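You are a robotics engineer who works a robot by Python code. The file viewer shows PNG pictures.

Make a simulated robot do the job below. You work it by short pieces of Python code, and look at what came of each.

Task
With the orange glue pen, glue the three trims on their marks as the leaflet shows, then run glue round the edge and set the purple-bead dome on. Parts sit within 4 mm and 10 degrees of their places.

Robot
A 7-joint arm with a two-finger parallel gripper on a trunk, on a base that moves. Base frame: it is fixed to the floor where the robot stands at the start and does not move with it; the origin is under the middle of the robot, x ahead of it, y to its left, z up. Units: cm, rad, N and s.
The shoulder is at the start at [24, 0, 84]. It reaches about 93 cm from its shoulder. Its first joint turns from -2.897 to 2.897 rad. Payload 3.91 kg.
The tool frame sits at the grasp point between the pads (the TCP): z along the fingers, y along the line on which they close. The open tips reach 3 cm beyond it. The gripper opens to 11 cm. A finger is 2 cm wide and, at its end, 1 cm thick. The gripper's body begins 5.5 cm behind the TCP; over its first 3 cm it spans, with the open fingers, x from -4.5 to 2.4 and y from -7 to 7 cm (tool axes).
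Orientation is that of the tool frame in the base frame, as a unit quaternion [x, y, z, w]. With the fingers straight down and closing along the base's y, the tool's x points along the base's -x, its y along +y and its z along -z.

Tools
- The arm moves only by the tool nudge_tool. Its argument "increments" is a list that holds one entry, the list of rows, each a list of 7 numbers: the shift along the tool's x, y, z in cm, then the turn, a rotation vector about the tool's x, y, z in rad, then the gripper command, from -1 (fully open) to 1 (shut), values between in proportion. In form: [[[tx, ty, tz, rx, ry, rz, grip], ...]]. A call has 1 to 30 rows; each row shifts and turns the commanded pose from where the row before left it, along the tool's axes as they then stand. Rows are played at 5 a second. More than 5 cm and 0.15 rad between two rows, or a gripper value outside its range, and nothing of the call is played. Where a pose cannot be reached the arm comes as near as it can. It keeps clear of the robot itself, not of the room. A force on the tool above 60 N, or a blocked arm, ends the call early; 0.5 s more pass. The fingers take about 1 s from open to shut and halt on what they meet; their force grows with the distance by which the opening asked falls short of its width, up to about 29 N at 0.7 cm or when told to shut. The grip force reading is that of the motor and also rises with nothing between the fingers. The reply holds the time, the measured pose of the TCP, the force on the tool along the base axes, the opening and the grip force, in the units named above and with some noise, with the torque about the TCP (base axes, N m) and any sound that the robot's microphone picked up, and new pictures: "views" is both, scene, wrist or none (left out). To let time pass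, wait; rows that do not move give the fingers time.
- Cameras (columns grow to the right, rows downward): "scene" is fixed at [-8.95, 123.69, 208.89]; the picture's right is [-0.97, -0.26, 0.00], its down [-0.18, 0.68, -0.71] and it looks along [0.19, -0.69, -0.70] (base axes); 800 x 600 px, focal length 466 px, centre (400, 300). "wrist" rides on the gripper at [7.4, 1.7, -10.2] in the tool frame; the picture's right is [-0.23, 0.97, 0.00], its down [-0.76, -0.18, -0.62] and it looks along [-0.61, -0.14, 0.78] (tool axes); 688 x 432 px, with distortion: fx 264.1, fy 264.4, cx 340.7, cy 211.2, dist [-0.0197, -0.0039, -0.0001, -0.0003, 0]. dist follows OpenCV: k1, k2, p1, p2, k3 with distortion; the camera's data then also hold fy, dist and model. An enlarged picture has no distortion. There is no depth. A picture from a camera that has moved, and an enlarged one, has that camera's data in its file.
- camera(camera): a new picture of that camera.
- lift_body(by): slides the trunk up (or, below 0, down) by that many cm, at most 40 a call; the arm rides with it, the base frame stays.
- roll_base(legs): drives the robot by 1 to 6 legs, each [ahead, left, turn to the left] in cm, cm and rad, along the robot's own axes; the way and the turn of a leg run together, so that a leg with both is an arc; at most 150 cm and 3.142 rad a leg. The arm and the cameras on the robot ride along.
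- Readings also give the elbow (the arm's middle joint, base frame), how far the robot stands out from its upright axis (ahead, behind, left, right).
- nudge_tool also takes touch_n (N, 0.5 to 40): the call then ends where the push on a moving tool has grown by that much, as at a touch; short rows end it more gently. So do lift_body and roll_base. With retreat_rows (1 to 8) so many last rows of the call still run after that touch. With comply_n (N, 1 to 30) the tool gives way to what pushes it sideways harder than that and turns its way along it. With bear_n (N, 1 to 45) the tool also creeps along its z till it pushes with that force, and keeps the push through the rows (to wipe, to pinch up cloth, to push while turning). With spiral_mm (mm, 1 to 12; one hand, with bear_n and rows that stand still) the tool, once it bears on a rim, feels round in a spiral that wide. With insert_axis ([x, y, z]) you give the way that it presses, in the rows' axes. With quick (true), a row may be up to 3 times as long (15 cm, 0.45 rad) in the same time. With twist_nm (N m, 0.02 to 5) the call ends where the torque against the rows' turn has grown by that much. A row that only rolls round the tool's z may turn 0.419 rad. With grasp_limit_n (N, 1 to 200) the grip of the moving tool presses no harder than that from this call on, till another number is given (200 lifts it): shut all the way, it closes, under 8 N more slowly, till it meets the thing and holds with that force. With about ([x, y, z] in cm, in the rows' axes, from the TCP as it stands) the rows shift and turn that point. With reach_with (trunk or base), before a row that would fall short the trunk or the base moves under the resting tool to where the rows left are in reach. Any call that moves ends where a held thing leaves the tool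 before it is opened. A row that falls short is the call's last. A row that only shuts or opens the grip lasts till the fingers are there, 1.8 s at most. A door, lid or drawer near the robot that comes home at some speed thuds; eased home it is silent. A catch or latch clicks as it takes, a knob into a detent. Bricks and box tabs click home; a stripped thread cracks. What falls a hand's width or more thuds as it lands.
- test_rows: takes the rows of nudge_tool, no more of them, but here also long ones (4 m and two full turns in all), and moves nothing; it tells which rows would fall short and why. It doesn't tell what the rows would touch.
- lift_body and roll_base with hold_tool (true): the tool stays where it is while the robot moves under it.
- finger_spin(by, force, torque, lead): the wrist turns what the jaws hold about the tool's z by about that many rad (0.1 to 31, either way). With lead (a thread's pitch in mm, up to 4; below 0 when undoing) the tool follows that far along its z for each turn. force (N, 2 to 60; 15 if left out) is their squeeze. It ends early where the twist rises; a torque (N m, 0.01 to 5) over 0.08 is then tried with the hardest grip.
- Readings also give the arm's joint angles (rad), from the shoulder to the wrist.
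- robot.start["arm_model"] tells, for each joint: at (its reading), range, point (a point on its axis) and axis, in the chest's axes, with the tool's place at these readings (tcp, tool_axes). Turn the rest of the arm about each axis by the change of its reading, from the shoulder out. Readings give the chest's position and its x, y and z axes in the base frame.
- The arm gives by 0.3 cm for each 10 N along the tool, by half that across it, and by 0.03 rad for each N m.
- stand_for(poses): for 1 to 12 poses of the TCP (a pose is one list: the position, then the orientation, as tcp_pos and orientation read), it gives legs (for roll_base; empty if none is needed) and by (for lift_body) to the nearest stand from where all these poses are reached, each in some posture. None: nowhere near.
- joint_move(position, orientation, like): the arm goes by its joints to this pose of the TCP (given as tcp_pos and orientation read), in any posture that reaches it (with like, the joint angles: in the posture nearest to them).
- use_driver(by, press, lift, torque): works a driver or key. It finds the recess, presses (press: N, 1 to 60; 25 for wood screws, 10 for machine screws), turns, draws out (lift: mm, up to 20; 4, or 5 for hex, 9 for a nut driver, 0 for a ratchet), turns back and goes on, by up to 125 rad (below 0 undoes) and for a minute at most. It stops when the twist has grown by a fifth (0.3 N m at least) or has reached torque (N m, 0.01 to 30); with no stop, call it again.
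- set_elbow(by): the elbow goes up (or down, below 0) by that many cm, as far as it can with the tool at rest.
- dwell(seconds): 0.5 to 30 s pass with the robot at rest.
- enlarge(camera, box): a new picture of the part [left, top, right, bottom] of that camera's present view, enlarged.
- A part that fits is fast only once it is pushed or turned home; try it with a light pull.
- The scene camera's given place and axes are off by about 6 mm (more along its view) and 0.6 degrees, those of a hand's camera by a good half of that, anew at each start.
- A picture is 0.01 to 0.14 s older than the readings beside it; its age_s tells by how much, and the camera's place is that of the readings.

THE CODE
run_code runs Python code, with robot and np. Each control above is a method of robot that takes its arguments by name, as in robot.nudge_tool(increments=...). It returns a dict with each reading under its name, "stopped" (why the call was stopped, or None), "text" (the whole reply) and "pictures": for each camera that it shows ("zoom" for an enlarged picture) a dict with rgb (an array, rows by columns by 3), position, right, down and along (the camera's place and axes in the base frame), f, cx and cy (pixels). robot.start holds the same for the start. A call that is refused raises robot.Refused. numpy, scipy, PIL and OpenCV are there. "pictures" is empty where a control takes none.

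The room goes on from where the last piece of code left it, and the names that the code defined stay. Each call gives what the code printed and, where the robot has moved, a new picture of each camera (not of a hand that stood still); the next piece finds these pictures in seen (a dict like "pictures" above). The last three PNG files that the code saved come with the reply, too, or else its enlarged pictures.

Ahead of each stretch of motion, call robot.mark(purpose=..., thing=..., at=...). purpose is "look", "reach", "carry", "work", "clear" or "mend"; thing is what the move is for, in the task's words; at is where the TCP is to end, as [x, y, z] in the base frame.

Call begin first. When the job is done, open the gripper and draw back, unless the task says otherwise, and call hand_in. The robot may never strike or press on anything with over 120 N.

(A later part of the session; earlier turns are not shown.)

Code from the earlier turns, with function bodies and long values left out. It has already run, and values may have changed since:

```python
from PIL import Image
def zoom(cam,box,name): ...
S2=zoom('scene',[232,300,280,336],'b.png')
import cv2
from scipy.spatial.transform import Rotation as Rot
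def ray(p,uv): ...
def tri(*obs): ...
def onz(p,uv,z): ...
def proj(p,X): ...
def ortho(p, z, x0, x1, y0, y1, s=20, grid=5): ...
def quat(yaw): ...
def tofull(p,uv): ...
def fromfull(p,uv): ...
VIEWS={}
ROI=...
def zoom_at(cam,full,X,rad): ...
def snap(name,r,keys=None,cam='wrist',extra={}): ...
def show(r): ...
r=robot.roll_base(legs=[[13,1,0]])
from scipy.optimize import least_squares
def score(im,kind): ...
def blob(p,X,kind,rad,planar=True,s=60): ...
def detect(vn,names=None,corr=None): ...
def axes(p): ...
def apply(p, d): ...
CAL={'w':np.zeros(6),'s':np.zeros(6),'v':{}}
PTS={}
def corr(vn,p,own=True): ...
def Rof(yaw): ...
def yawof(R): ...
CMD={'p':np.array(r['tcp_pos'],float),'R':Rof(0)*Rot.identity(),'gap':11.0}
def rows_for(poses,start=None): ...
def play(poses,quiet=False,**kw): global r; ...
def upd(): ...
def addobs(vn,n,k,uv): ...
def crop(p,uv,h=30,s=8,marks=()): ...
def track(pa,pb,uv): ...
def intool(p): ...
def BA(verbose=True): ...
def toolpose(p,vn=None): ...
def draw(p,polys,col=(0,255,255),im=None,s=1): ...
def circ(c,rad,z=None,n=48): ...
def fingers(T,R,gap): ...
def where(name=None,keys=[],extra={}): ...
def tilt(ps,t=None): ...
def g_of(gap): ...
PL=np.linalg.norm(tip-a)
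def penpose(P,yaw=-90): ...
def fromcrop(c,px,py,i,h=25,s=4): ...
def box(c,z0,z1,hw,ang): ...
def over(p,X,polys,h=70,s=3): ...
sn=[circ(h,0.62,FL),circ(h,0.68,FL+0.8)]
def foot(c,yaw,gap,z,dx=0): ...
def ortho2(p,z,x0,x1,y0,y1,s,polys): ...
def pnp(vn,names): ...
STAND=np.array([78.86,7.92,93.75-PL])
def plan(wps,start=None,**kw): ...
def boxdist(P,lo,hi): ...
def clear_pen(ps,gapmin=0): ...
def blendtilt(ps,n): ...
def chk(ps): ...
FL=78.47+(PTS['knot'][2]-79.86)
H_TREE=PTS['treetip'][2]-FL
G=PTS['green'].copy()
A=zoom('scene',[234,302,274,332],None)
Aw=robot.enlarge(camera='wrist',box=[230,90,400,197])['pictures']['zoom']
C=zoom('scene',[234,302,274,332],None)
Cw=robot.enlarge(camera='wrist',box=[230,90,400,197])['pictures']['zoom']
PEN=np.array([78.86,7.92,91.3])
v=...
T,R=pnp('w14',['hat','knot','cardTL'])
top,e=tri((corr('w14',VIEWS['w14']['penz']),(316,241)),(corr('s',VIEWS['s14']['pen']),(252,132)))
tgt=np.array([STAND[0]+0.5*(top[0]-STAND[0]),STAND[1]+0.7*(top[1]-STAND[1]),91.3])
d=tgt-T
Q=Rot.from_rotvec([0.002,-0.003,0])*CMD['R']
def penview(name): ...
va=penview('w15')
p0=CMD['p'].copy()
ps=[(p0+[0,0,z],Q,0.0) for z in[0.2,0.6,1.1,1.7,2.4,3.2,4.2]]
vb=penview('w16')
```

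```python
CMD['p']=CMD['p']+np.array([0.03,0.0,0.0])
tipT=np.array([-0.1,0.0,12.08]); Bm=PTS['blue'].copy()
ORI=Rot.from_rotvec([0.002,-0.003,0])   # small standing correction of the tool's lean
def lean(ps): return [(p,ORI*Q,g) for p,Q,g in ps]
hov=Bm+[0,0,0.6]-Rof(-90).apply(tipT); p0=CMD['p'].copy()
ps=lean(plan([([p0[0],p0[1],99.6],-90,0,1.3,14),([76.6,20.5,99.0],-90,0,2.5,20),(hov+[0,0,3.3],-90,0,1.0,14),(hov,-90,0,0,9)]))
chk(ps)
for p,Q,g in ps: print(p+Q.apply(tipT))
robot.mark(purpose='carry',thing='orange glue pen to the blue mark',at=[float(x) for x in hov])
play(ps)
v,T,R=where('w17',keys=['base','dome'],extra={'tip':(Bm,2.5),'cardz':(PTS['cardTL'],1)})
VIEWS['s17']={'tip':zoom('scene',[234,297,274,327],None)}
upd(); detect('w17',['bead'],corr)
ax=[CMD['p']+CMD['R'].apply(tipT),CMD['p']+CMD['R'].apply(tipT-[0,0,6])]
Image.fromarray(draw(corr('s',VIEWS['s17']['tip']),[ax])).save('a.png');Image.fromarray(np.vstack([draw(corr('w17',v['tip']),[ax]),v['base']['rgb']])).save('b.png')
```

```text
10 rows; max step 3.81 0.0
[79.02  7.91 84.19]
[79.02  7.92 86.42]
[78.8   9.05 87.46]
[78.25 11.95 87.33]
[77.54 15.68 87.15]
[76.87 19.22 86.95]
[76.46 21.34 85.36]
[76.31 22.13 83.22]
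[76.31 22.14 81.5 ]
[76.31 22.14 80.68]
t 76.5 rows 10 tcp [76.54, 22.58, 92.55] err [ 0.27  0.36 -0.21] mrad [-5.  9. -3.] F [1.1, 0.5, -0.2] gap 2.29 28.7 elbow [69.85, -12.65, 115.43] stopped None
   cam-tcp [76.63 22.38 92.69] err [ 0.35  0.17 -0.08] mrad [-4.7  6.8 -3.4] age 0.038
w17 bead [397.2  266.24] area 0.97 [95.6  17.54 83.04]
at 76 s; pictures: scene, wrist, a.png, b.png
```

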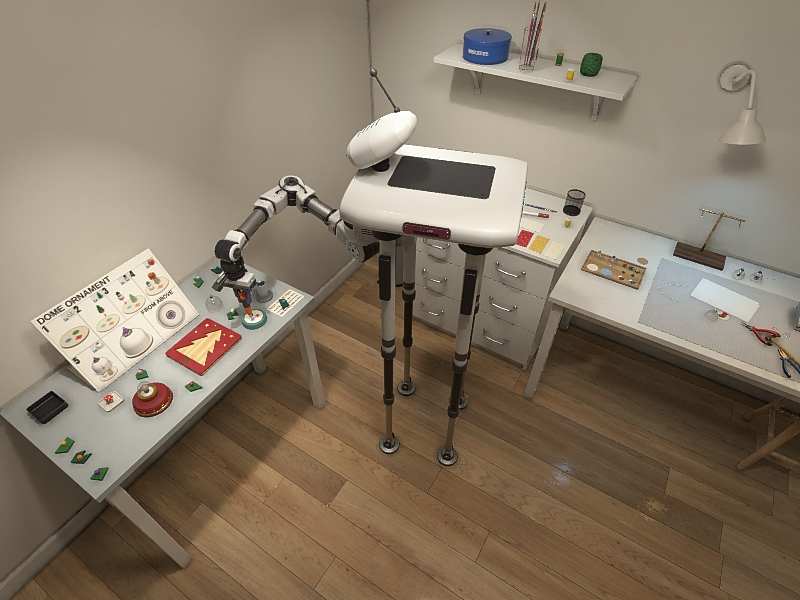

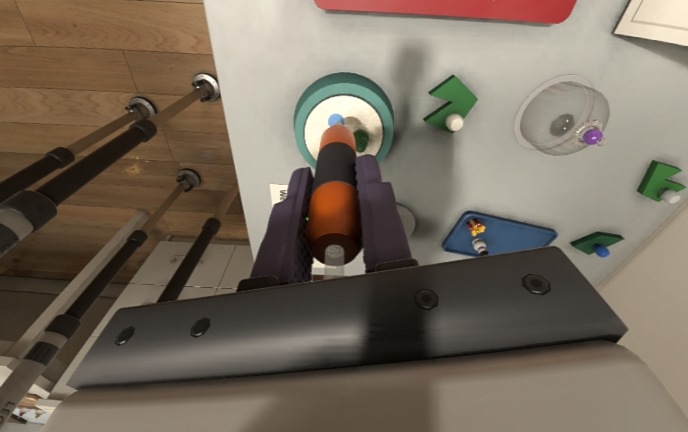

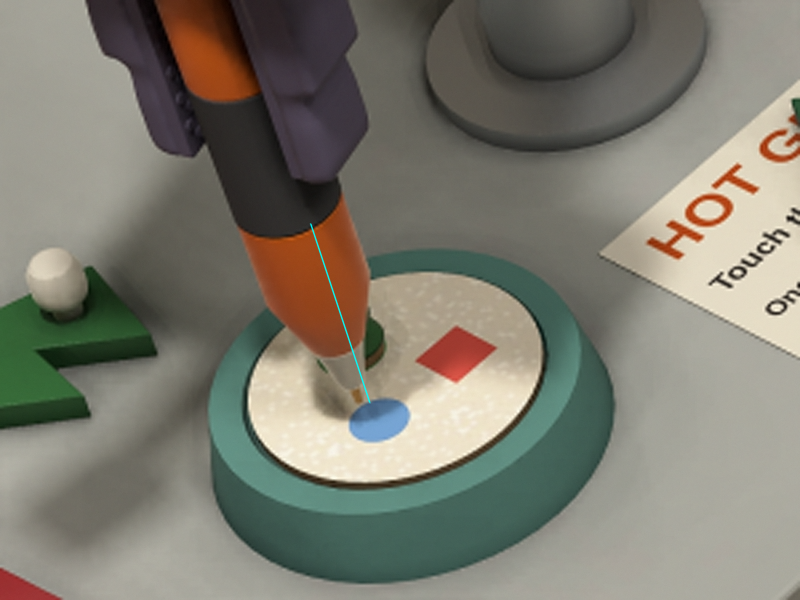

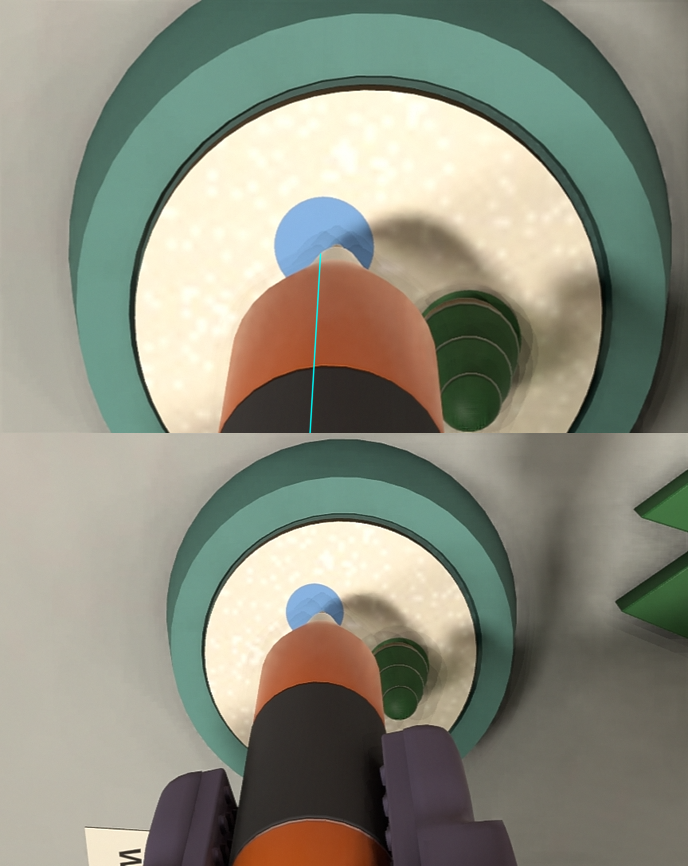

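```python
def discfit(p,z=80.085,guess=None,r0=3.4,show=False):
    """centre and radius of the pale disc's top, from its visible edge"""
    c=np.array(guess if guess is not None else DC[:2]); pts=[]; g=p['rgb'].astype(np.float32)
    for a in np.radians(np.arange(0,360,3)):
        rr=np.arange(r0-0.45,r0+0.35,0.01); P=np.c_[c[0]+rr*np.cos(a),c[1]+rr*np.sin(a),np.full(len(rr),z)]; uv=proj(p,P).astype(np.float32)
        if uv.min()<1 or uv[:,0].max()>g.shape[1]-2 or uv[:,1].max()>g.shape[0]-2: continue
        s=cv2.remap(g,uv[None,:,0],uv[None,:,1],cv2.INTER_LINEAR)[0]; Rr=s[:,0]; ins=Rr[:15].mean()
        if ins<130 or s[:15,2].mean()<0.6*ins or s[-8:,1].mean()<s[-8:,0].mean()*1.1: continue
        k=np.argmax(Rr<0.6*ins)
        if k>10: pts.append(P[k-1,:2]+(P[k,:2]-P[k-1,:2])*(Rr[k-1]-0.6*ins)/(Rr[k-1]-Rr[k]))
    pts=np.array(pts); so=least_squares(lambda x:np.linalg.norm(pts-x[:2],axis=1)-x[2],[*c,r0],loss='soft_l1',f_scale=0.02)
    return so.x,len(pts),np.abs(so.fun).mean()
DC=np.array([76.58,20.69,80.085])
for nm,p in[('w5',corr('w5',VIEWS['w5']['base'])),('s0',corr('s',S2)),('s14',corr('s',VIEWS['s14']['base'])),('w17',corr('w17',VIEWS['w17']['tip']))]: print(nm,discfit(p))
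print(blob(corr('s',VIEWS['s14']['base']),PTS['blue'],'b',1.4),onz(corr('s',VIEWS['s14']['base']),blob(corr('s',VIEWS['s14']['base']),PTS['blue'],'b',1.4)[0],80.085),PTS['blue'])
addobs('w17','blue','tip',(323.8,245.5)); T,R=pnp('w17',['blue','bead']); print(T,T-CMD['p'])
tip,e=tri((corr('s',VIEWS['s17']['tip']),(359,403)),(corr('w17',VIEWS['w17']['tip']),(336,244))); print('tip',tip,e,'tool',R.inv().apply(tip-T))
```

```text
w5 (array([76.59, 20.7 ,  3.41]), 107, np.float64(0.0027288262446606894))
s0 (array([76.57, 20.72,  3.42]), 120, np.float64(0.0084910859152655))
s14 (array([76.53, 20.72,  3.42]), 113, np.float64(0.008502779666297196))
w17 (array([76.63, 20.59,  3.42]), 75, np.float64(0.0015165015577138163))
(array([378.85, 339.86]), np.float64(1.5394444444444444)) [76.22 22.14 80.09] [76.27 22.12 80.08]
[76.57 22.45 92.66] [ 0.3   0.24 -0.1 ]
tip [76.5  22.3  80.74] [0.022847993995521666, 0.02284799399553631] tool [-0.13 -0.03 11.92]
at 76 s; pictures: none, as the robot has not moved
```

```python
CMD['p']=T.copy(); Bm=np.array([76.25,22.12,80.085]); tipT=np.array([-0.13,-0.02,12.0])
def dab(mark,tipnow,name,extra_up=0.0):
    p0=CMD['p'].copy(); Q=CMD['R']; d=mark-tipnow; h=-d[2]
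    dz=[h*0.25,h-0.3]+list(h-0.3+0.08*np.arange(1,9))
    ps=[(p0+[d[0]*min(1,0.6*(i+1)),d[1]*min(1,0.6*(i+1)),-z],Q,0.0) for i,z in enumerate(dz)]
    pe=ps[-1][0]; D=STAND-mark
    rel=[(0,0),(0,1.0),(0.02,3.7),(0.2,6.0),(0.48,6.8),(0.77,6.8),(0.95,6.55),(1,6.3)]
    ps+=[(pe+[D[0]*s,D[1]*s,z],Q,0.0) for s,z in rel]; chk(ps)
    robot.mark(purpose='work',thing=name,at=[float(x) for x in p0+d])
    t0=r['time_s']; play(ps,touch_n=1.5,retreat_rows=8); print([l for l in r['text'].split('\n') if 'touch' in l]); return t0+0.3+0.27+0.2*4
TD=dab(Bm,tip,'dab of glue on the blue mark'); print('dab at',TD)
def overstand(name):
    v,T,R=where(name,keys=[],extra={'gift':([89.3,4.5,80],1),'cardz':(PTS['cardTL'],1),'stand':(STAND+[0,0,6.5],2.5)})
    VIEWS['s'+name]={'pen':zoom('scene',[238,266,286,302],None),'base':zoom('scene',[234,302,274,332],None)}
    sp=corr('s',VIEWS['s'+name]['pen']); print('tip cam',T+R.apply(tipT))
    Image.fromarray(draw(sp,[[STAND+[0,0,6],STAND+[0,0,7.1],STAND+[0,0,7.1+PL]]])).save('a.png');Image.fromarray(VIEWS['s'+name]['base']['rgb']).save('b.png')
    Image.fromarray(np.vstack([draw(corr(name,v['stand']),[circ(STAND,1.7,85.25),[STAND+[0,0,7.1],STAND+[0,0,12]]]),v['gift']['rgb'],v['cardz']['rgb']])).save('c.png')
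    for n,k in[('hat','gift'),('knot','gift'),('cardTL','cardz')]: print(n,proj(corr(name,v[k]),PTS[n]))
overstand('w18')
```

```text
18 rows; max step 4.19 0.0
t 80.9 rows 18 tcp [78.52, 8.01, 98.46] err [-0.42 -0.06  0.49] mrad [-5.  9. -3.] F [0.4, -0.3, -0.4] gap 2.29 29.0 elbow [61.55, -24.03, 116.61] stopped None
['a touch in row 10; it went on from row 11']
dab at 77.86999999999999
   cam-tcp [78.77  7.78 98.47] err [-0.17 -0.29  0.5 ] mrad [-2.6  6.6 -1.2] age 0.021
tip cam [78.7   7.64 86.47]
hat [374.91 350.47]
knot [315.26 146.32]
cardTL [317.21 204.54]
at 81 s; pictures: scene, wrist, a.png, b.png, c.png
```

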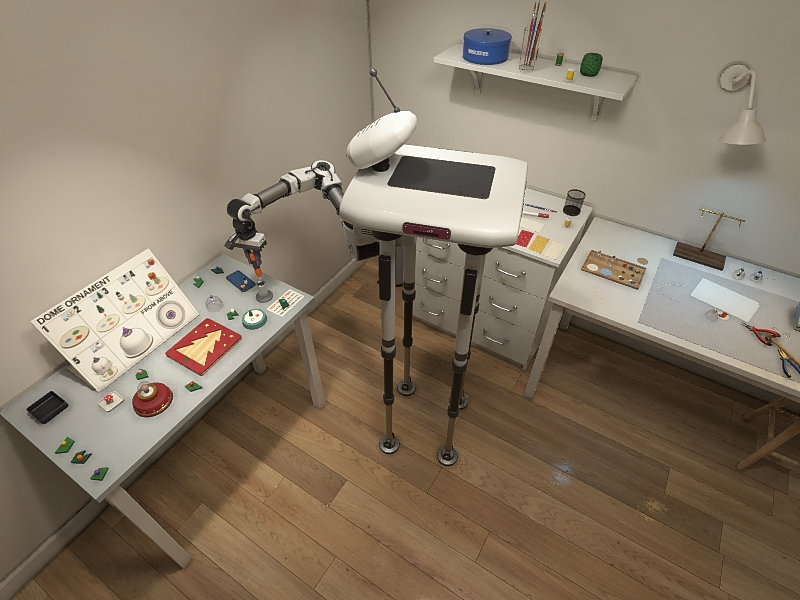

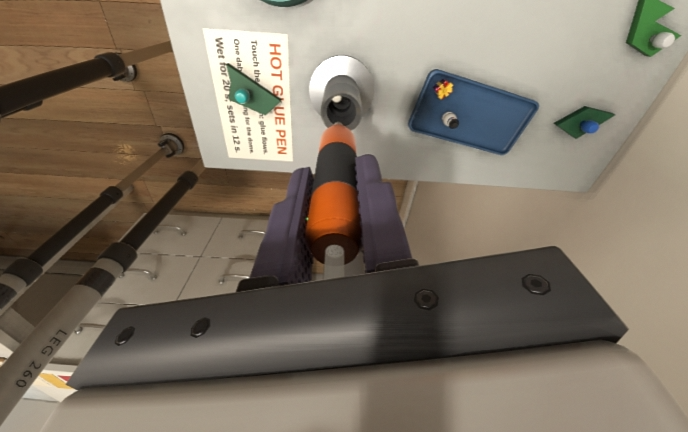

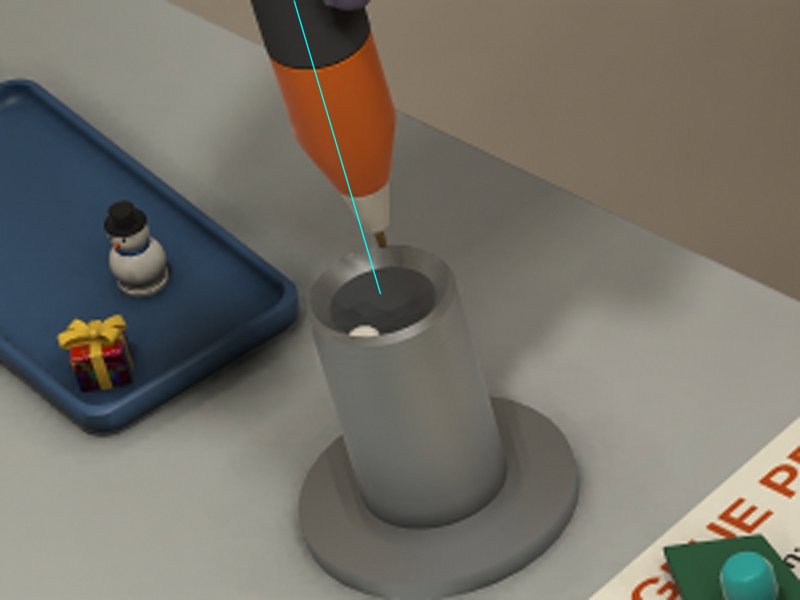

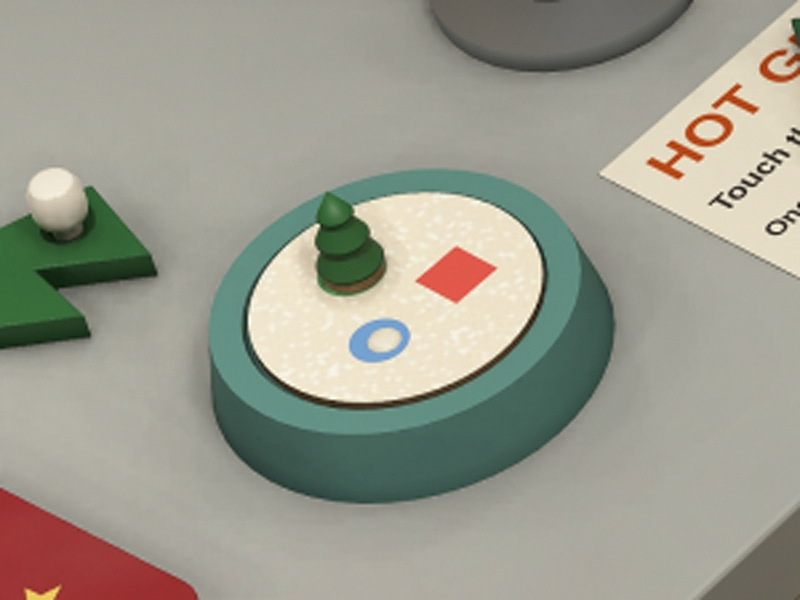

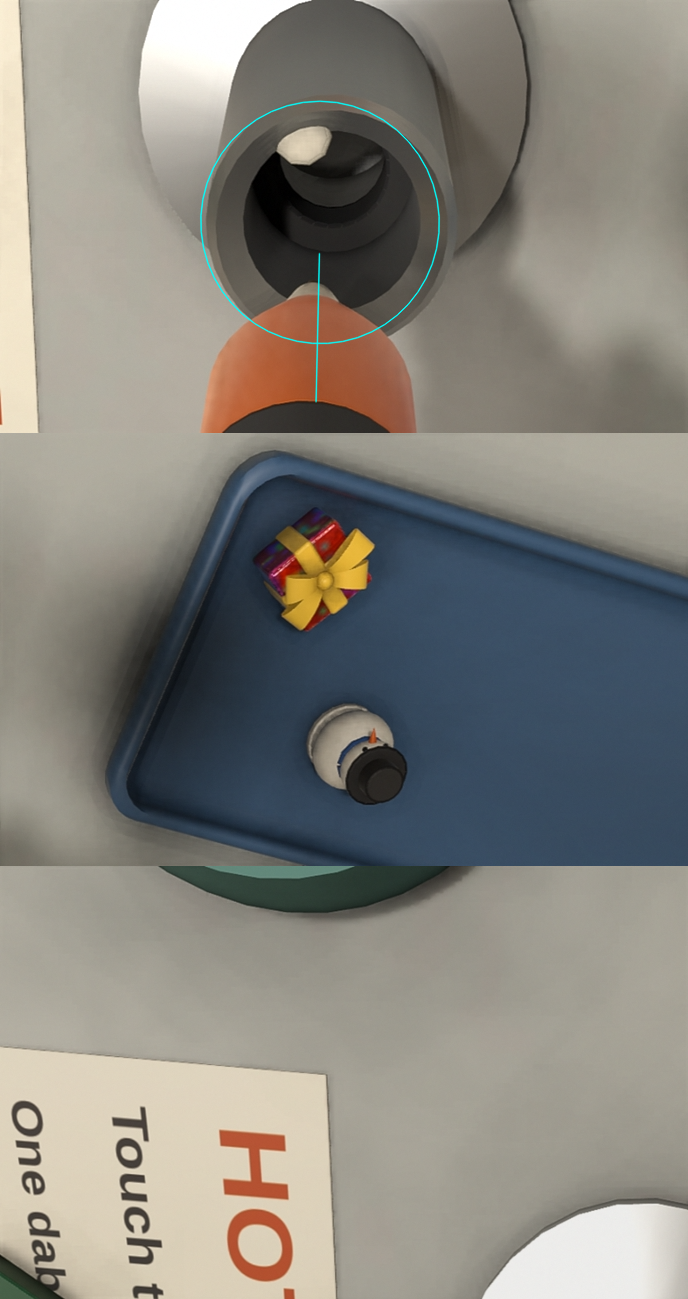

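```python
TD=77.9
addobs('w18','hat','gift',(385,783-433));addobs('w18','knot','gift',(325,580-433));addobs('w18','cardTL','cardz',(326.5,1074.5-866))
T,R=pnp('w18',['hat','knot','cardTL']); tip=T+R.apply(tipT); print(T,tip,(R*Rof(-90).inv()).as_rotvec()*1000)
t2=onz(corr('s',VIEWS['sw18']['pen']),(384,247),tip[2]); print('scene tip',t2)
def insert(T,tip,seat=91.35):
    CMD['p']=T.copy(); Q=CMD['R']; c=np.array([STAND[0]-tip[0],STAND[1]-tip[1],0]); H=T[2]-seat; print('corr',c,H)
    ps=[(T+c*s+[0,0,-H*d],Q,0.0) for s,d in [(0.8,0.08),(1,0.32),(1,0.58),(1,0.8),(1,0.94),(1,1)]]
    robot.mark(purpose='carry',thing='orange glue pen into its stand',at=[float(x) for x in ps[-1][0]])
    play(ps); print(r['moment'],'glue age',r['time_s']-TD)
insert(T,(tip+t2)/2)
v=penview('w19')
Image.fromarray(np.vstack([v['penw']['rgb'],v['gift']['rgb'],v['cardz']['rgb']])).save('a.png'); zoom('scene',[234,256,302,307],'b.png');
```

```text
[78.63  7.84 98.47] [78.56  7.71 86.47] [ 0.01  4.35 -4.11]
scene tip [78.62  7.58 86.47]
corr [0.27 0.28 0.  ] 7.11510235211945
t 82.5 rows 6 tcp [78.8, 8.25, 91.31] err [-0.1   0.13 -0.04] mrad [-12.   7.  -3.] F [0.6, -3.1, 3.3] gap 2.29 29.7 elbow [62.55, -23.82, 113.6] stopped None
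[-0.26, -0.08, 0.01] glue age 4.599999999999994
   cam-tcp [79.02  8.1  91.26] err [ 0.12 -0.01 -0.09] mrad [-11.7   3.7  -4.7] age 0.038
at 82 s; pictures: scene, wrist, a.png, b.png
```

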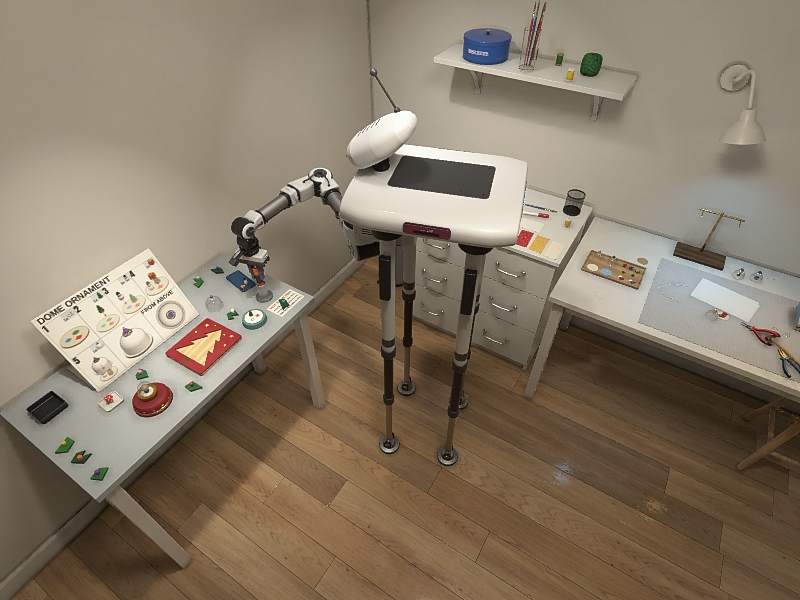

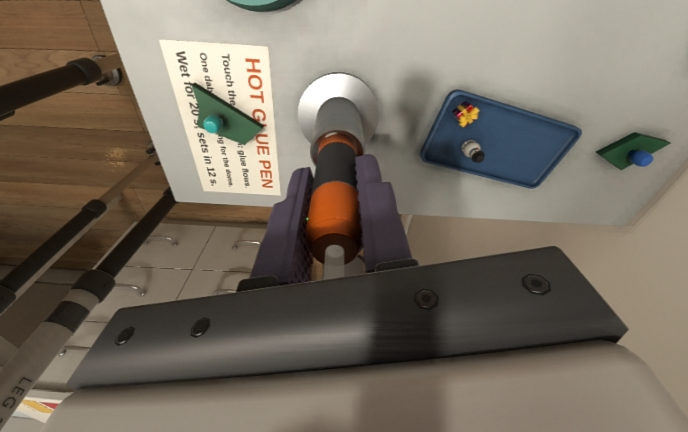

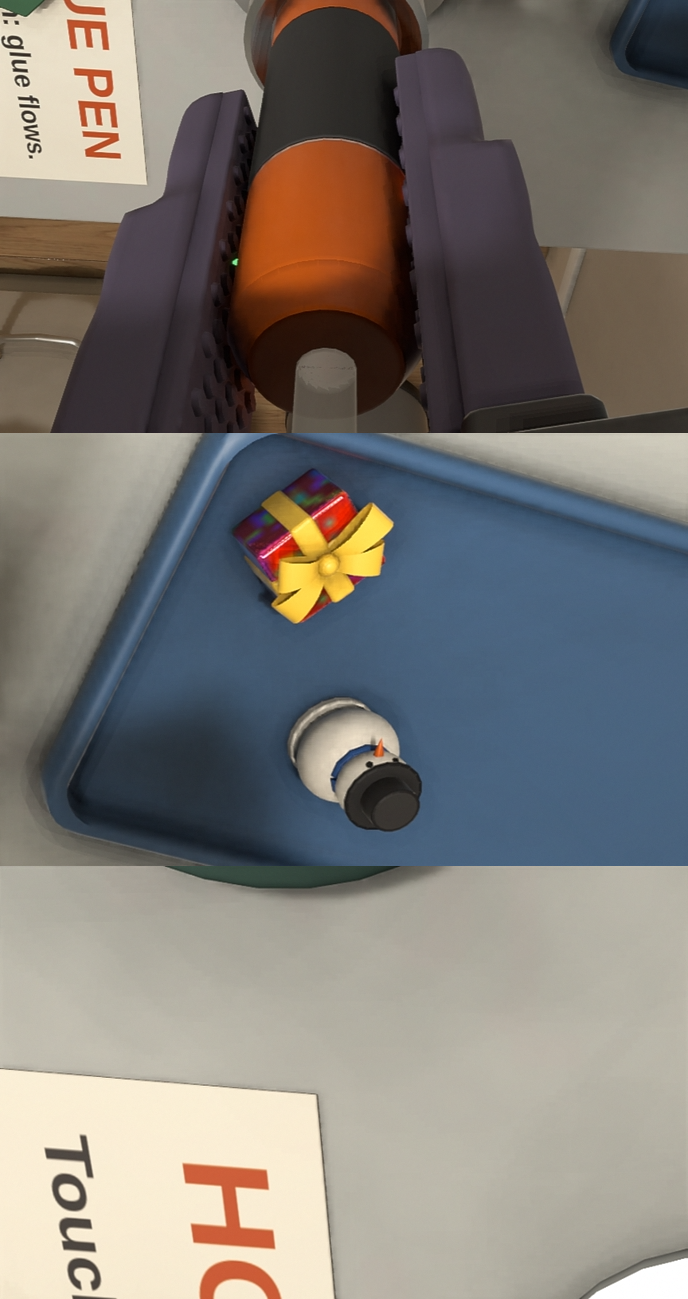

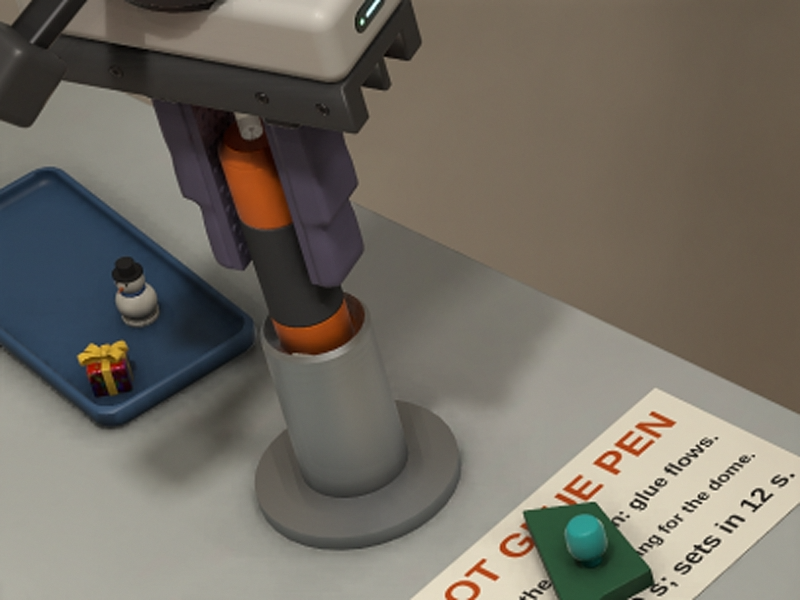

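```python
CMD['p']=np.array([78.95,8.25,91.27])
SN=PTS['hat'][:2].copy()
ps=lean(plan([([79.1,2.6,92.8],-92,4.6,2.0,20),([88.6,1.6,92.0],-110,4.6,3,22),([*SN,87.5],-117,2.4,1.5,20),([*SN,83.6],-117,2.4,0,11)],amax=55))
ps=[(CMD['p'],CMD['R'],4.6)]+ps
chk(ps); print(clear_pen(ps)); print([g for _,_,g in ps]); t=robot.test_rows(increments=[rows_for(ps)])['text']; print(t)
assert clear_pen(ps).min()>0.45 and 'every row' in t
robot.mark(purpose='reach',thing='snowman trim',at=[*map(float,SN),81.7])
play(ps); print('glue age',r['time_s']-TD)
v,T,R=where('w20',keys=[],extra={'gift':(PTS['knot'],2.0),'sn':([*SN,80],2.0)})
sn=[circ(SN,0.65,FL),[[*SN,FL],PTS['hat']]]
Image.fromarray(np.vstack([draw(corr('w20',v['sn']),sn),v['gift']['rgb']])).save('a.png')
for n,k in[('hat','sn'),('nose','sn'),('knot','gift')]: print(n,proj(corr('w20',v[k]),PTS[n]))
```

```text
10 rows; max step 3.8 0.127
[0.42 0.5  0.91 1.99 2.67 1.96 3.47 3.78 3.9  3.9 ]
[4.6, 4.6, 4.6, 4.6, 4.6, 4.6, 2.4, 2.4, 2.4, 2.4]
every row is in reach
Traceback (most recent call last):
  File "code44", line 6, in <module>
    assert clear_pen(ps).min()>0.45 and 'every row' in t
           ^^^^^^^^^^^^^^^^^^^^^^^^^^^^^^^^^^^^^^^^^^^^^
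AssertionError
at 82 s; pictures: scene, wrist
```

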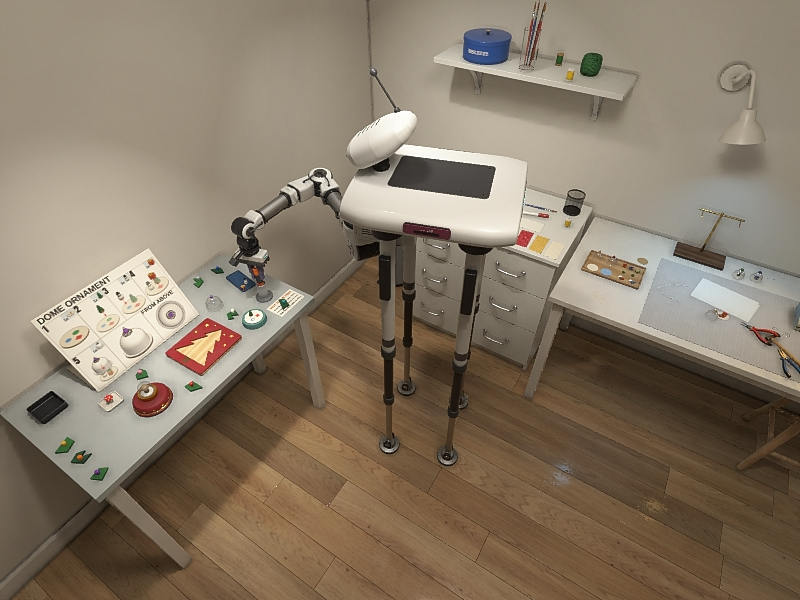

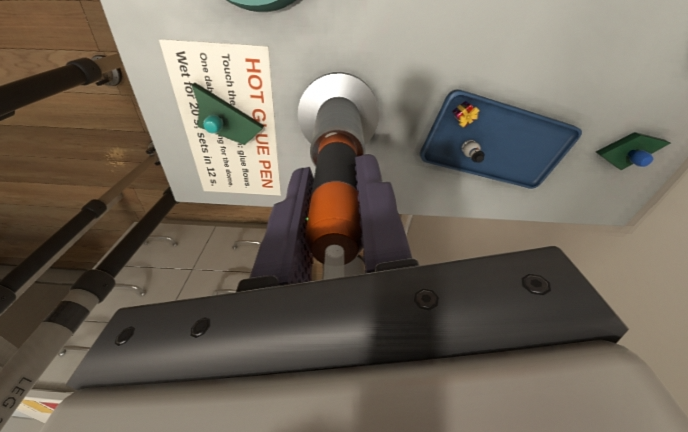

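```python
ps=lean(plan([([79.1,2.6,94.0],-92,4.8,2.0,20),([88.8,1.6,92.3],-110,4.8,3,22),([*SN,87.5],-117,2.4,1.5,20),([*SN,83.6],-117,2.4,0,11)],amax=55))
ps=[(CMD['p'],CMD['R'],4.8)]+ps
chk(ps); print(clear_pen(ps)); print([g for _,_,g in ps]); t=robot.test_rows(increments=[rows_for(ps)])['text']; print(t)
assert clear_pen(ps)[2:].min()>0.9 and 'every row' in t
robot.mark(purpose='reach',thing='snowman trim',at=[*map(float,SN),81.7])
play(ps); print('glue age',r['time_s']-TD)
v,T,R=where('w20',keys=[],extra={'gift':(PTS['knot'],2.0),'sn':([*SN,80],2.0)})
sn=[circ(SN,0.65,FL),[[*SN,FL],PTS['hat']]]
Image.fromarray(np.vstack([draw(corr('w20',v['sn']),sn),v['gift']['rgb']])).save('a.png')
for n,k in[('hat','sn'),('nose','sn'),('knot','gift')]: print(n,proj(corr('w20',v[k]),PTS[n]))
```

```text
10 rows; max step 4.03 0.13
[0.42 0.56 1.01 2.02 2.68 2.56 3.56 3.82 3.9  3.9 ]
[4.8, 4.8, 4.8, 4.8, 4.8, 4.8, 2.4, 2.4, 2.4, 2.4]
every row is in reach
t 85.7 rows 10 tcp [89.6, 2.58, 83.37] err [-0.21 -0.04 -0.23] mrad [-2.  3. -4.] F [0.4, -0.6, 0.2] gap 2.38 0.0 elbow [64.27, -22.66, 109.43] stopped None
glue age 7.799999999999997
   cam-tcp [89.64  2.34 83.33] err [-0.18 -0.28 -0.27] mrad [-3.3  1.9 -5.3] age 0.042
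hat [302.23 309.28]
nose [251.52 205.93]
knot [292.23 251.35]
at 86 s; pictures: scene, wrist, a.png
```

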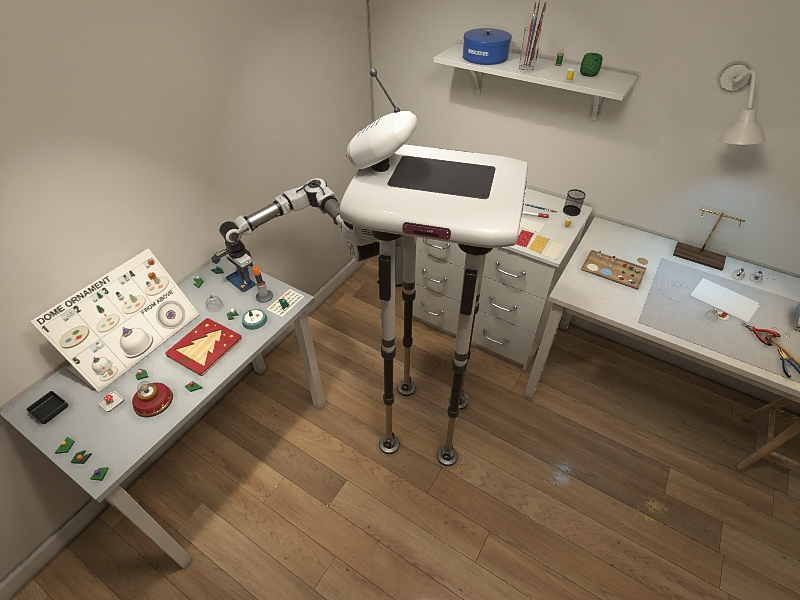

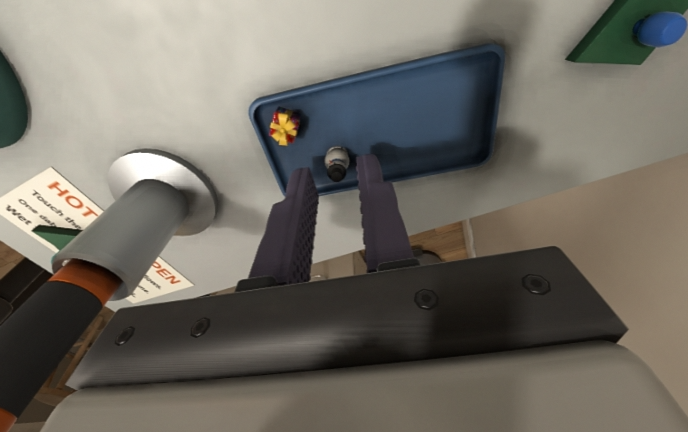

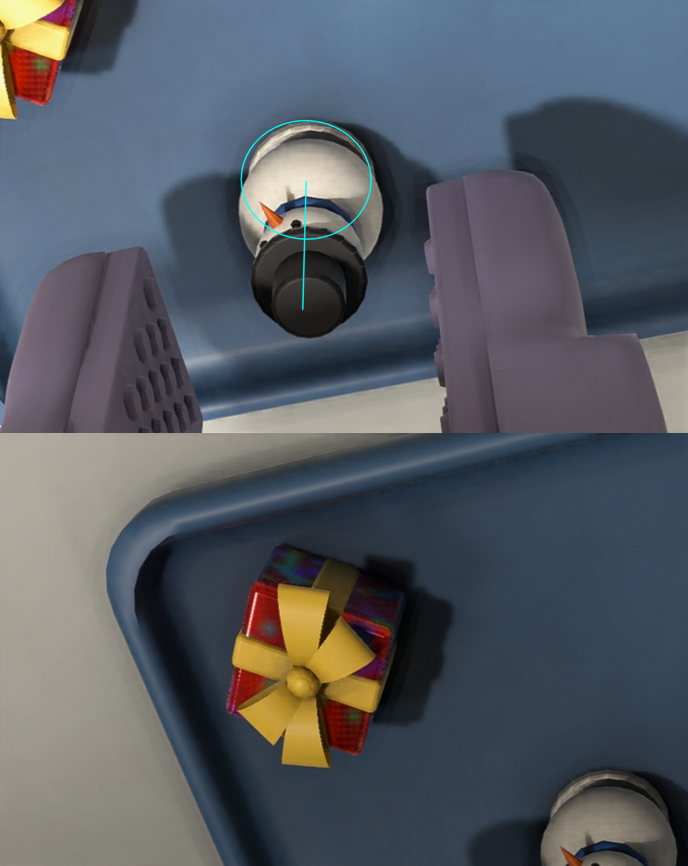

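```python
addobs('w20','hat','sn',(308.5,307));addobs('w20','nose','sn',(259,200.5));addobs('w20','knot','gift',(303,682-433))
T,R=pnp('w20',['hat','nose','knot']); tipc=T+R.apply([0,0,3]); print(T,T-CMD['p'],tipc)
p=corr('w20',VIEWS['w20']['sn']); e1=onz(p,(263,243),PTS['nose'][2]+0.13);e2=onz(p,(295,224),PTS['nose'][2]+0.13); nz=onz(p,(259,200.5),PTS['nose'][2]); hc=onz(p,(308.5,307),PTS['hat'][2])
print('eyes normal',np.degrees(np.arctan2(*(e2-e1)[1::-1]))+90,'nose',np.degrees(np.arctan2(*(nz-hc)[1::-1])))
d=np.array([*SN,FL+0.25])-tipc; print('move',d); d[:2]*=0.7
assert np.abs(d[:2]).max()<0.4 and -2.4<d[2]<-1.3
p0=CMD['p'].copy();Q=CMD['R']
ps=[(p0+[d[0]*a,d[1]*a,(d[2]-0.06)*b],Q,2.4) for a,b in[(0.8,0.35),(1,0.8),(1,1)]]; ps+=[(ps[-1][0],Q,2.4),(ps[-1][0],Q,1.0)]
play(ps); print('glue age',r['time_s']-TD)
v,T,R=where('w21',keys=[],extra={'gift':(PTS['knot'],2.0),'sn':([*SN,79.5],2.0)})
Image.fromarray(np.vstack([v['sn']['rgb'],v['gift']['rgb']])).save('a.png')
for n,k in[('hat','sn'),('nose','sn'),('knot','gift')]: print(n,proj(corr('w21',v[k]),PTS[n]))
```

```text
[89.61  2.4  83.45] [-0.2  -0.22 -0.15] [89.61  2.4  80.45]
eyes normal 82.85085719805132 nose 84.54014146837368
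move [ 0.2   0.22 -1.74]
t 87.4 rows 5 tcp [89.76, 2.76, 81.68] err [-0.19 -0.02 -0.12] mrad [-2.  3. -4.] F [0.6, 0.5, -0.1] gap 1.28 9.1 elbow [64.71, -22.93, 108.43] stopped None
glue age 9.5
   cam-tcp [89.85  2.41 81.68] err [-0.1  -0.36 -0.12] mrad [-2.2  2.6 -5.2] age 0.022
hat [298.47 356.56]
nose [244.71 243.84]
knot [290.75 254.5 ]
at 87 s; pictures: scene, wrist, a.png
```

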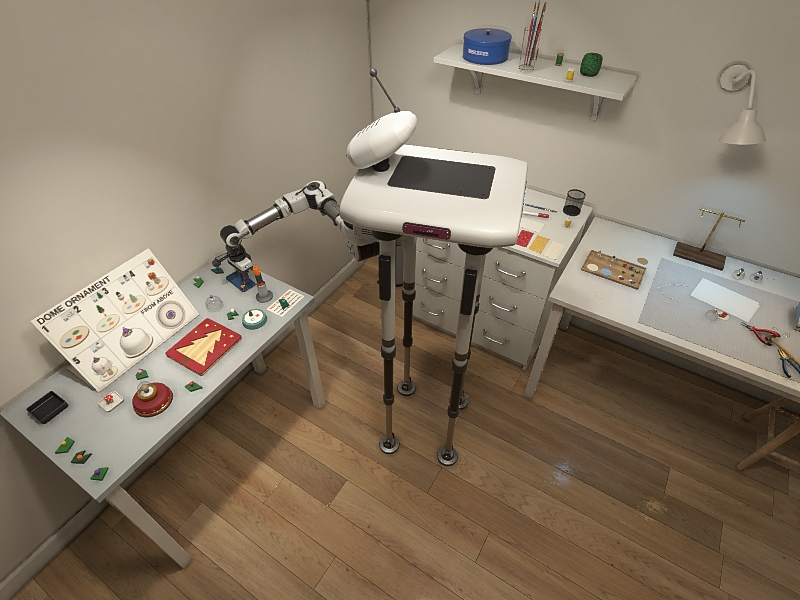

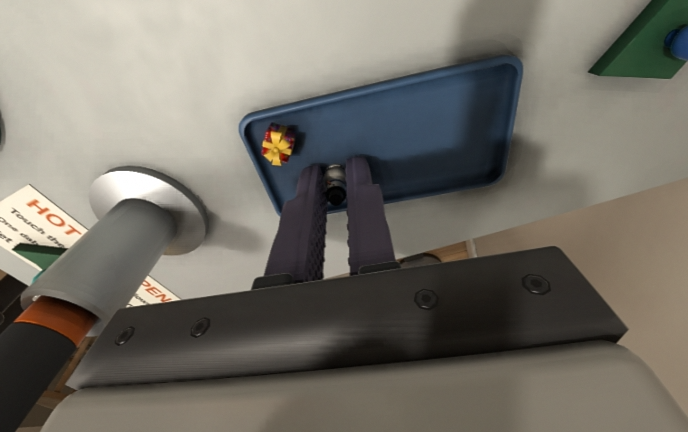

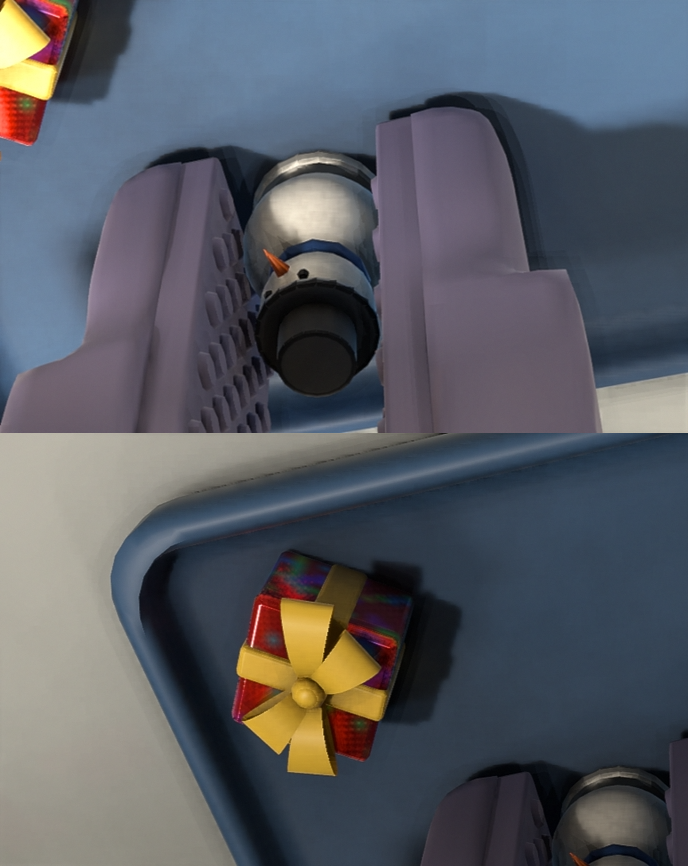

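```python
addobs('w21','knot','gift',(308,692-433))
T,R=pnp('w21',['knot']); print(T,T-CMD['p'])
p=corr('w21',VIEWS['w21']['sn']); hc=onz(p,(317,362.5),PTS['hat'][2]); nz=onz(p,(263,249),PTS['nose'][2]); e1=onz(p,(268,293),PTS['nose'][2]+0.13);e2=onz(p,(303,273.5),PTS['nose'][2]+0.13)
face=np.degrees(np.arctan2(*(nz-hc)[1::-1])); f2=np.degrees(np.arctan2(*(e2-e1)[1::-1]))+90; print('hat',hc,'face',face,f2)
objT=R.inv().apply(np.array([hc[0],hc[1],FL])-T); print('foot in tool',objT); H_SN=PTS['hat'][2]-FL
# heading of the red square from its corners in the closest clear view
p5=corr('w5',VIEWS['w5']['tip']); cs=[onz(p5,uv,80.085)[:2] for uv in[(148,610-433),(230,616.5-433),(228,698-433),(148,691.5-433)]]
angs=[(np.degrees(np.arctan2(*(cs[(i+1)%4]-cs[i])[::-1]))+45)%90-45 for i in range(4)]; print('square',angs); FRONT=180+np.mean(angs)
yawS=yawof(R)+FRONT-85.0; print('place yaw',yawS)
CMD['p']=CMD['p']+np.array([-0.13,-0.17,-0.12])
hov=Bm+[0,0,0.8]-Rof(yawS).apply(objT); p0=CMD['p'].copy()
ps=lean(plan([(p0+[0.3,0.3,6.5],-108,1.0,3.5,20),([89.0,15,91.0],-78,1.0,5,24),([hov[0]+0.4,hov[1],89.0],yawS,1.0,2.2,22),(hov,yawS,1.0,0,12)],amax=55))
chk(ps); print(clear_pen(ps)); t=robot.test_rows(increments=[rows_for(ps)])['text']; print(t)
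for p,Q,g in ps: print(p+Q.apply(objT),round(yawof(Q)))
assert clear_pen(ps).min()>1.2 and 'every row' in t and abs(face-85)<5
robot.mark(purpose='carry',thing='snowman trim onto the blue mark',at=[float(x) for x in hov-[0,0,0.8]])
play(ps); print('glue age',r['time_s']-TD)
v,T,R=where('w22',keys=['base'],extra={'sn':(Bm+[0,0,1.8],2.0)})
VIEWS['s22']={'base':zoom('scene',[230,292,278,328],None)}
print(discfit(corr('w22',v['base']),guess=[76.55,20.72]))
Image.fromarray(np.vstack([v['sn']['rgb'],v['base']['rgb']])).save('a.png');Image.fromarray(draw(corr('s',VIEWS['s22']['base']),fingers(CMD['p'],CMD['R'],1.28))).save('b.png')
```

```text
[89.77  2.54 81.69] [-0.18 -0.24 -0.12]
hat [89.81  2.6  80.93] face 86.31661673320961 82.61624277593741
foot in tool [0.07 0.   3.22]
square [np.float64(-17.422538338462573), np.float64(-17.101540770301042), np.float64(-17.676471647859387), np.float64(-17.5066493059269)]
place yaw -39.74312987349113
13 rows; max step 3.39 0.144
[3.91 3.91 3.23 2.79 2.9  3.01 2.64 2.46 2.46 3.14 4.41 5.14 5.14]
every row is in reach
[89.92  2.72 79.52] -116
[90.04  2.99 82.67] -111
[89.95  5.11 85.31] -103
[89.64  8.36 86.21] -95
[89.24 11.61 86.94] -86
[88.14 14.33 87.31] -78
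[86.27 16.45 87.28] -70
[83.75 18.08 86.92] -62
[81.09 19.6  86.49] -53
[78.43 21.11 86.06] -45
[76.6  22.09 84.31] -40
[76.35 22.13 81.94] -40
[76.26 22.13 80.88] -40
t 90.5 rows 13 tcp [76.41, 22.32, 84.18] err [0.11 0.25 0.07] mrad [-3.  1. -7.] F [0.7, -0.1, -0.5] gap 1.27 11.0 elbow [70.48, -12.99, 109.19] stopped None
glue age 12.599999999999994
   cam-tcp [76.43 22.27 84.25] err [0.13 0.19 0.14] mrad [-0.   2.  -8.7] age 0.038
(array([76.48, 20.73,  3.44]), 55, np.float64(0.0024037108821561726))
at 90 s; pictures: scene, wrist, a.png, b.png
```

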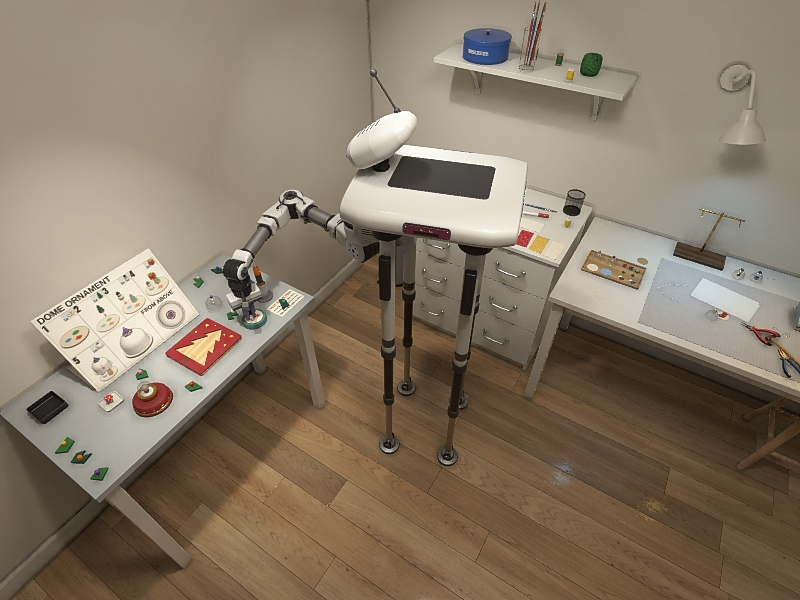

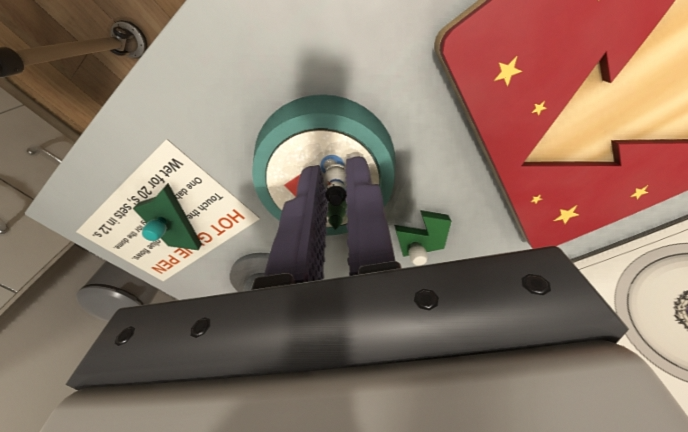

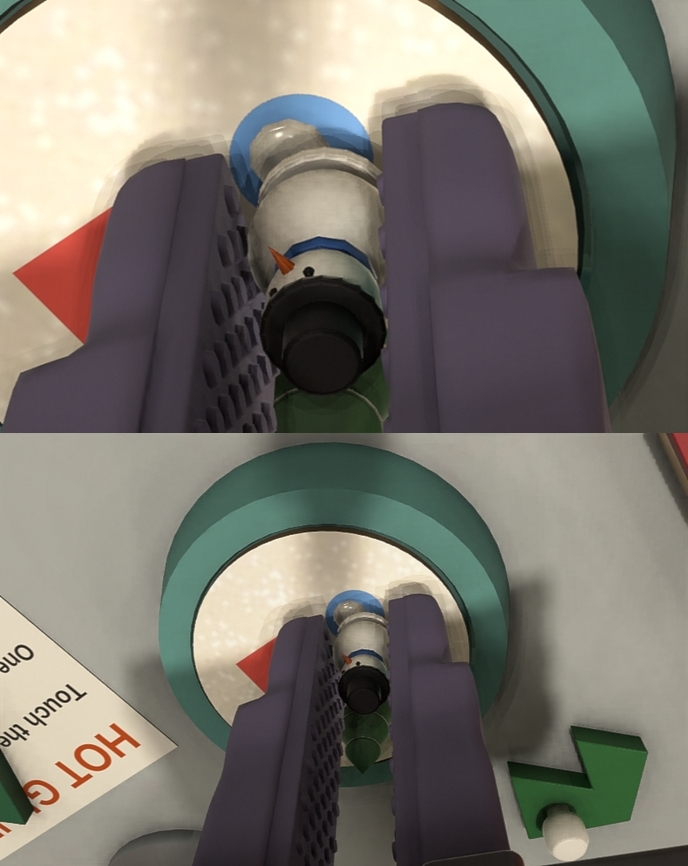

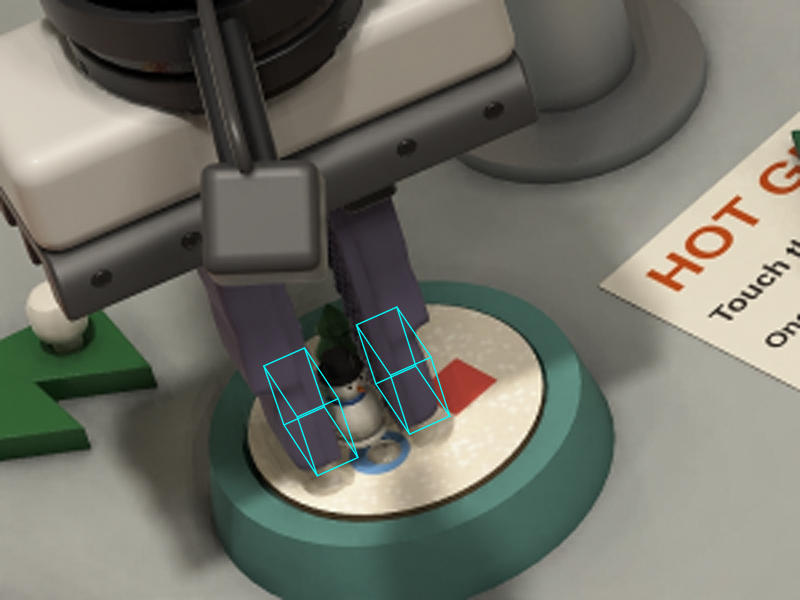

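```python
v=VIEWS['w22']
for k in['stars','stars2']:
    z=zoom_at('wrist',v['full'],*ROI[k]); 
    if z is not None: v[k]=z
upd(); detect('w22',['s1','s2','s3','s4','s5'],corr); addobs('w22','cardTL','base',(177,313.5))
T,R=pnp('w22',['s1','s2','s3','s4','s5','cardTL']); print(T,T-CMD['p'],CAL['v']['w22'][3:]*1000)
dc,_,_=discfit(corr('w22',v['base']),guess=[76.55,20.72]); print('disc',dc)
BOFF=PTS['blue'][:2]-np.array([76.585,20.705]); ROFF=PTS['red'][:2]-np.array([76.585,20.705])
Bm=np.array([*(dc[:2]+BOFF),80.085]); footw=T+R.apply(objT); d=Bm-footw; print('blue',Bm,'foot',footw,'move',d)
Image.fromarray(draw(corr('w22',v['sn']),[circ(Bm,0.7),circ(footw,0.65)])).save('a.png')
```

```text
w22 s1 [545.61 199.87] area 0.56 [94.04 32.7  79.6 ]
w22 s2 [355.12 255.07] area 1.16 [91.87 28.68 79.6 ]
w22 s3 [278.75 216.76] area 0.26 [88.76 28.07 79.59]
w22 s4 [326.64 260.2 ] area 0.24 [83.14 31.31 79.59]
w22 s5 [260.33 183.64] area 0.69 [80.19 31.29 79.59]
[76.53 22.19 84.12] [0.23 0.12 0.01] [-0.14  1.2  -0.56]
disc [76.55 20.73  3.4 ]
blue [76.24 22.15 80.08] foot [76.49 22.25 80.9 ] move [-0.25 -0.1  -0.81]
at 90 s; pictures: a.png
```

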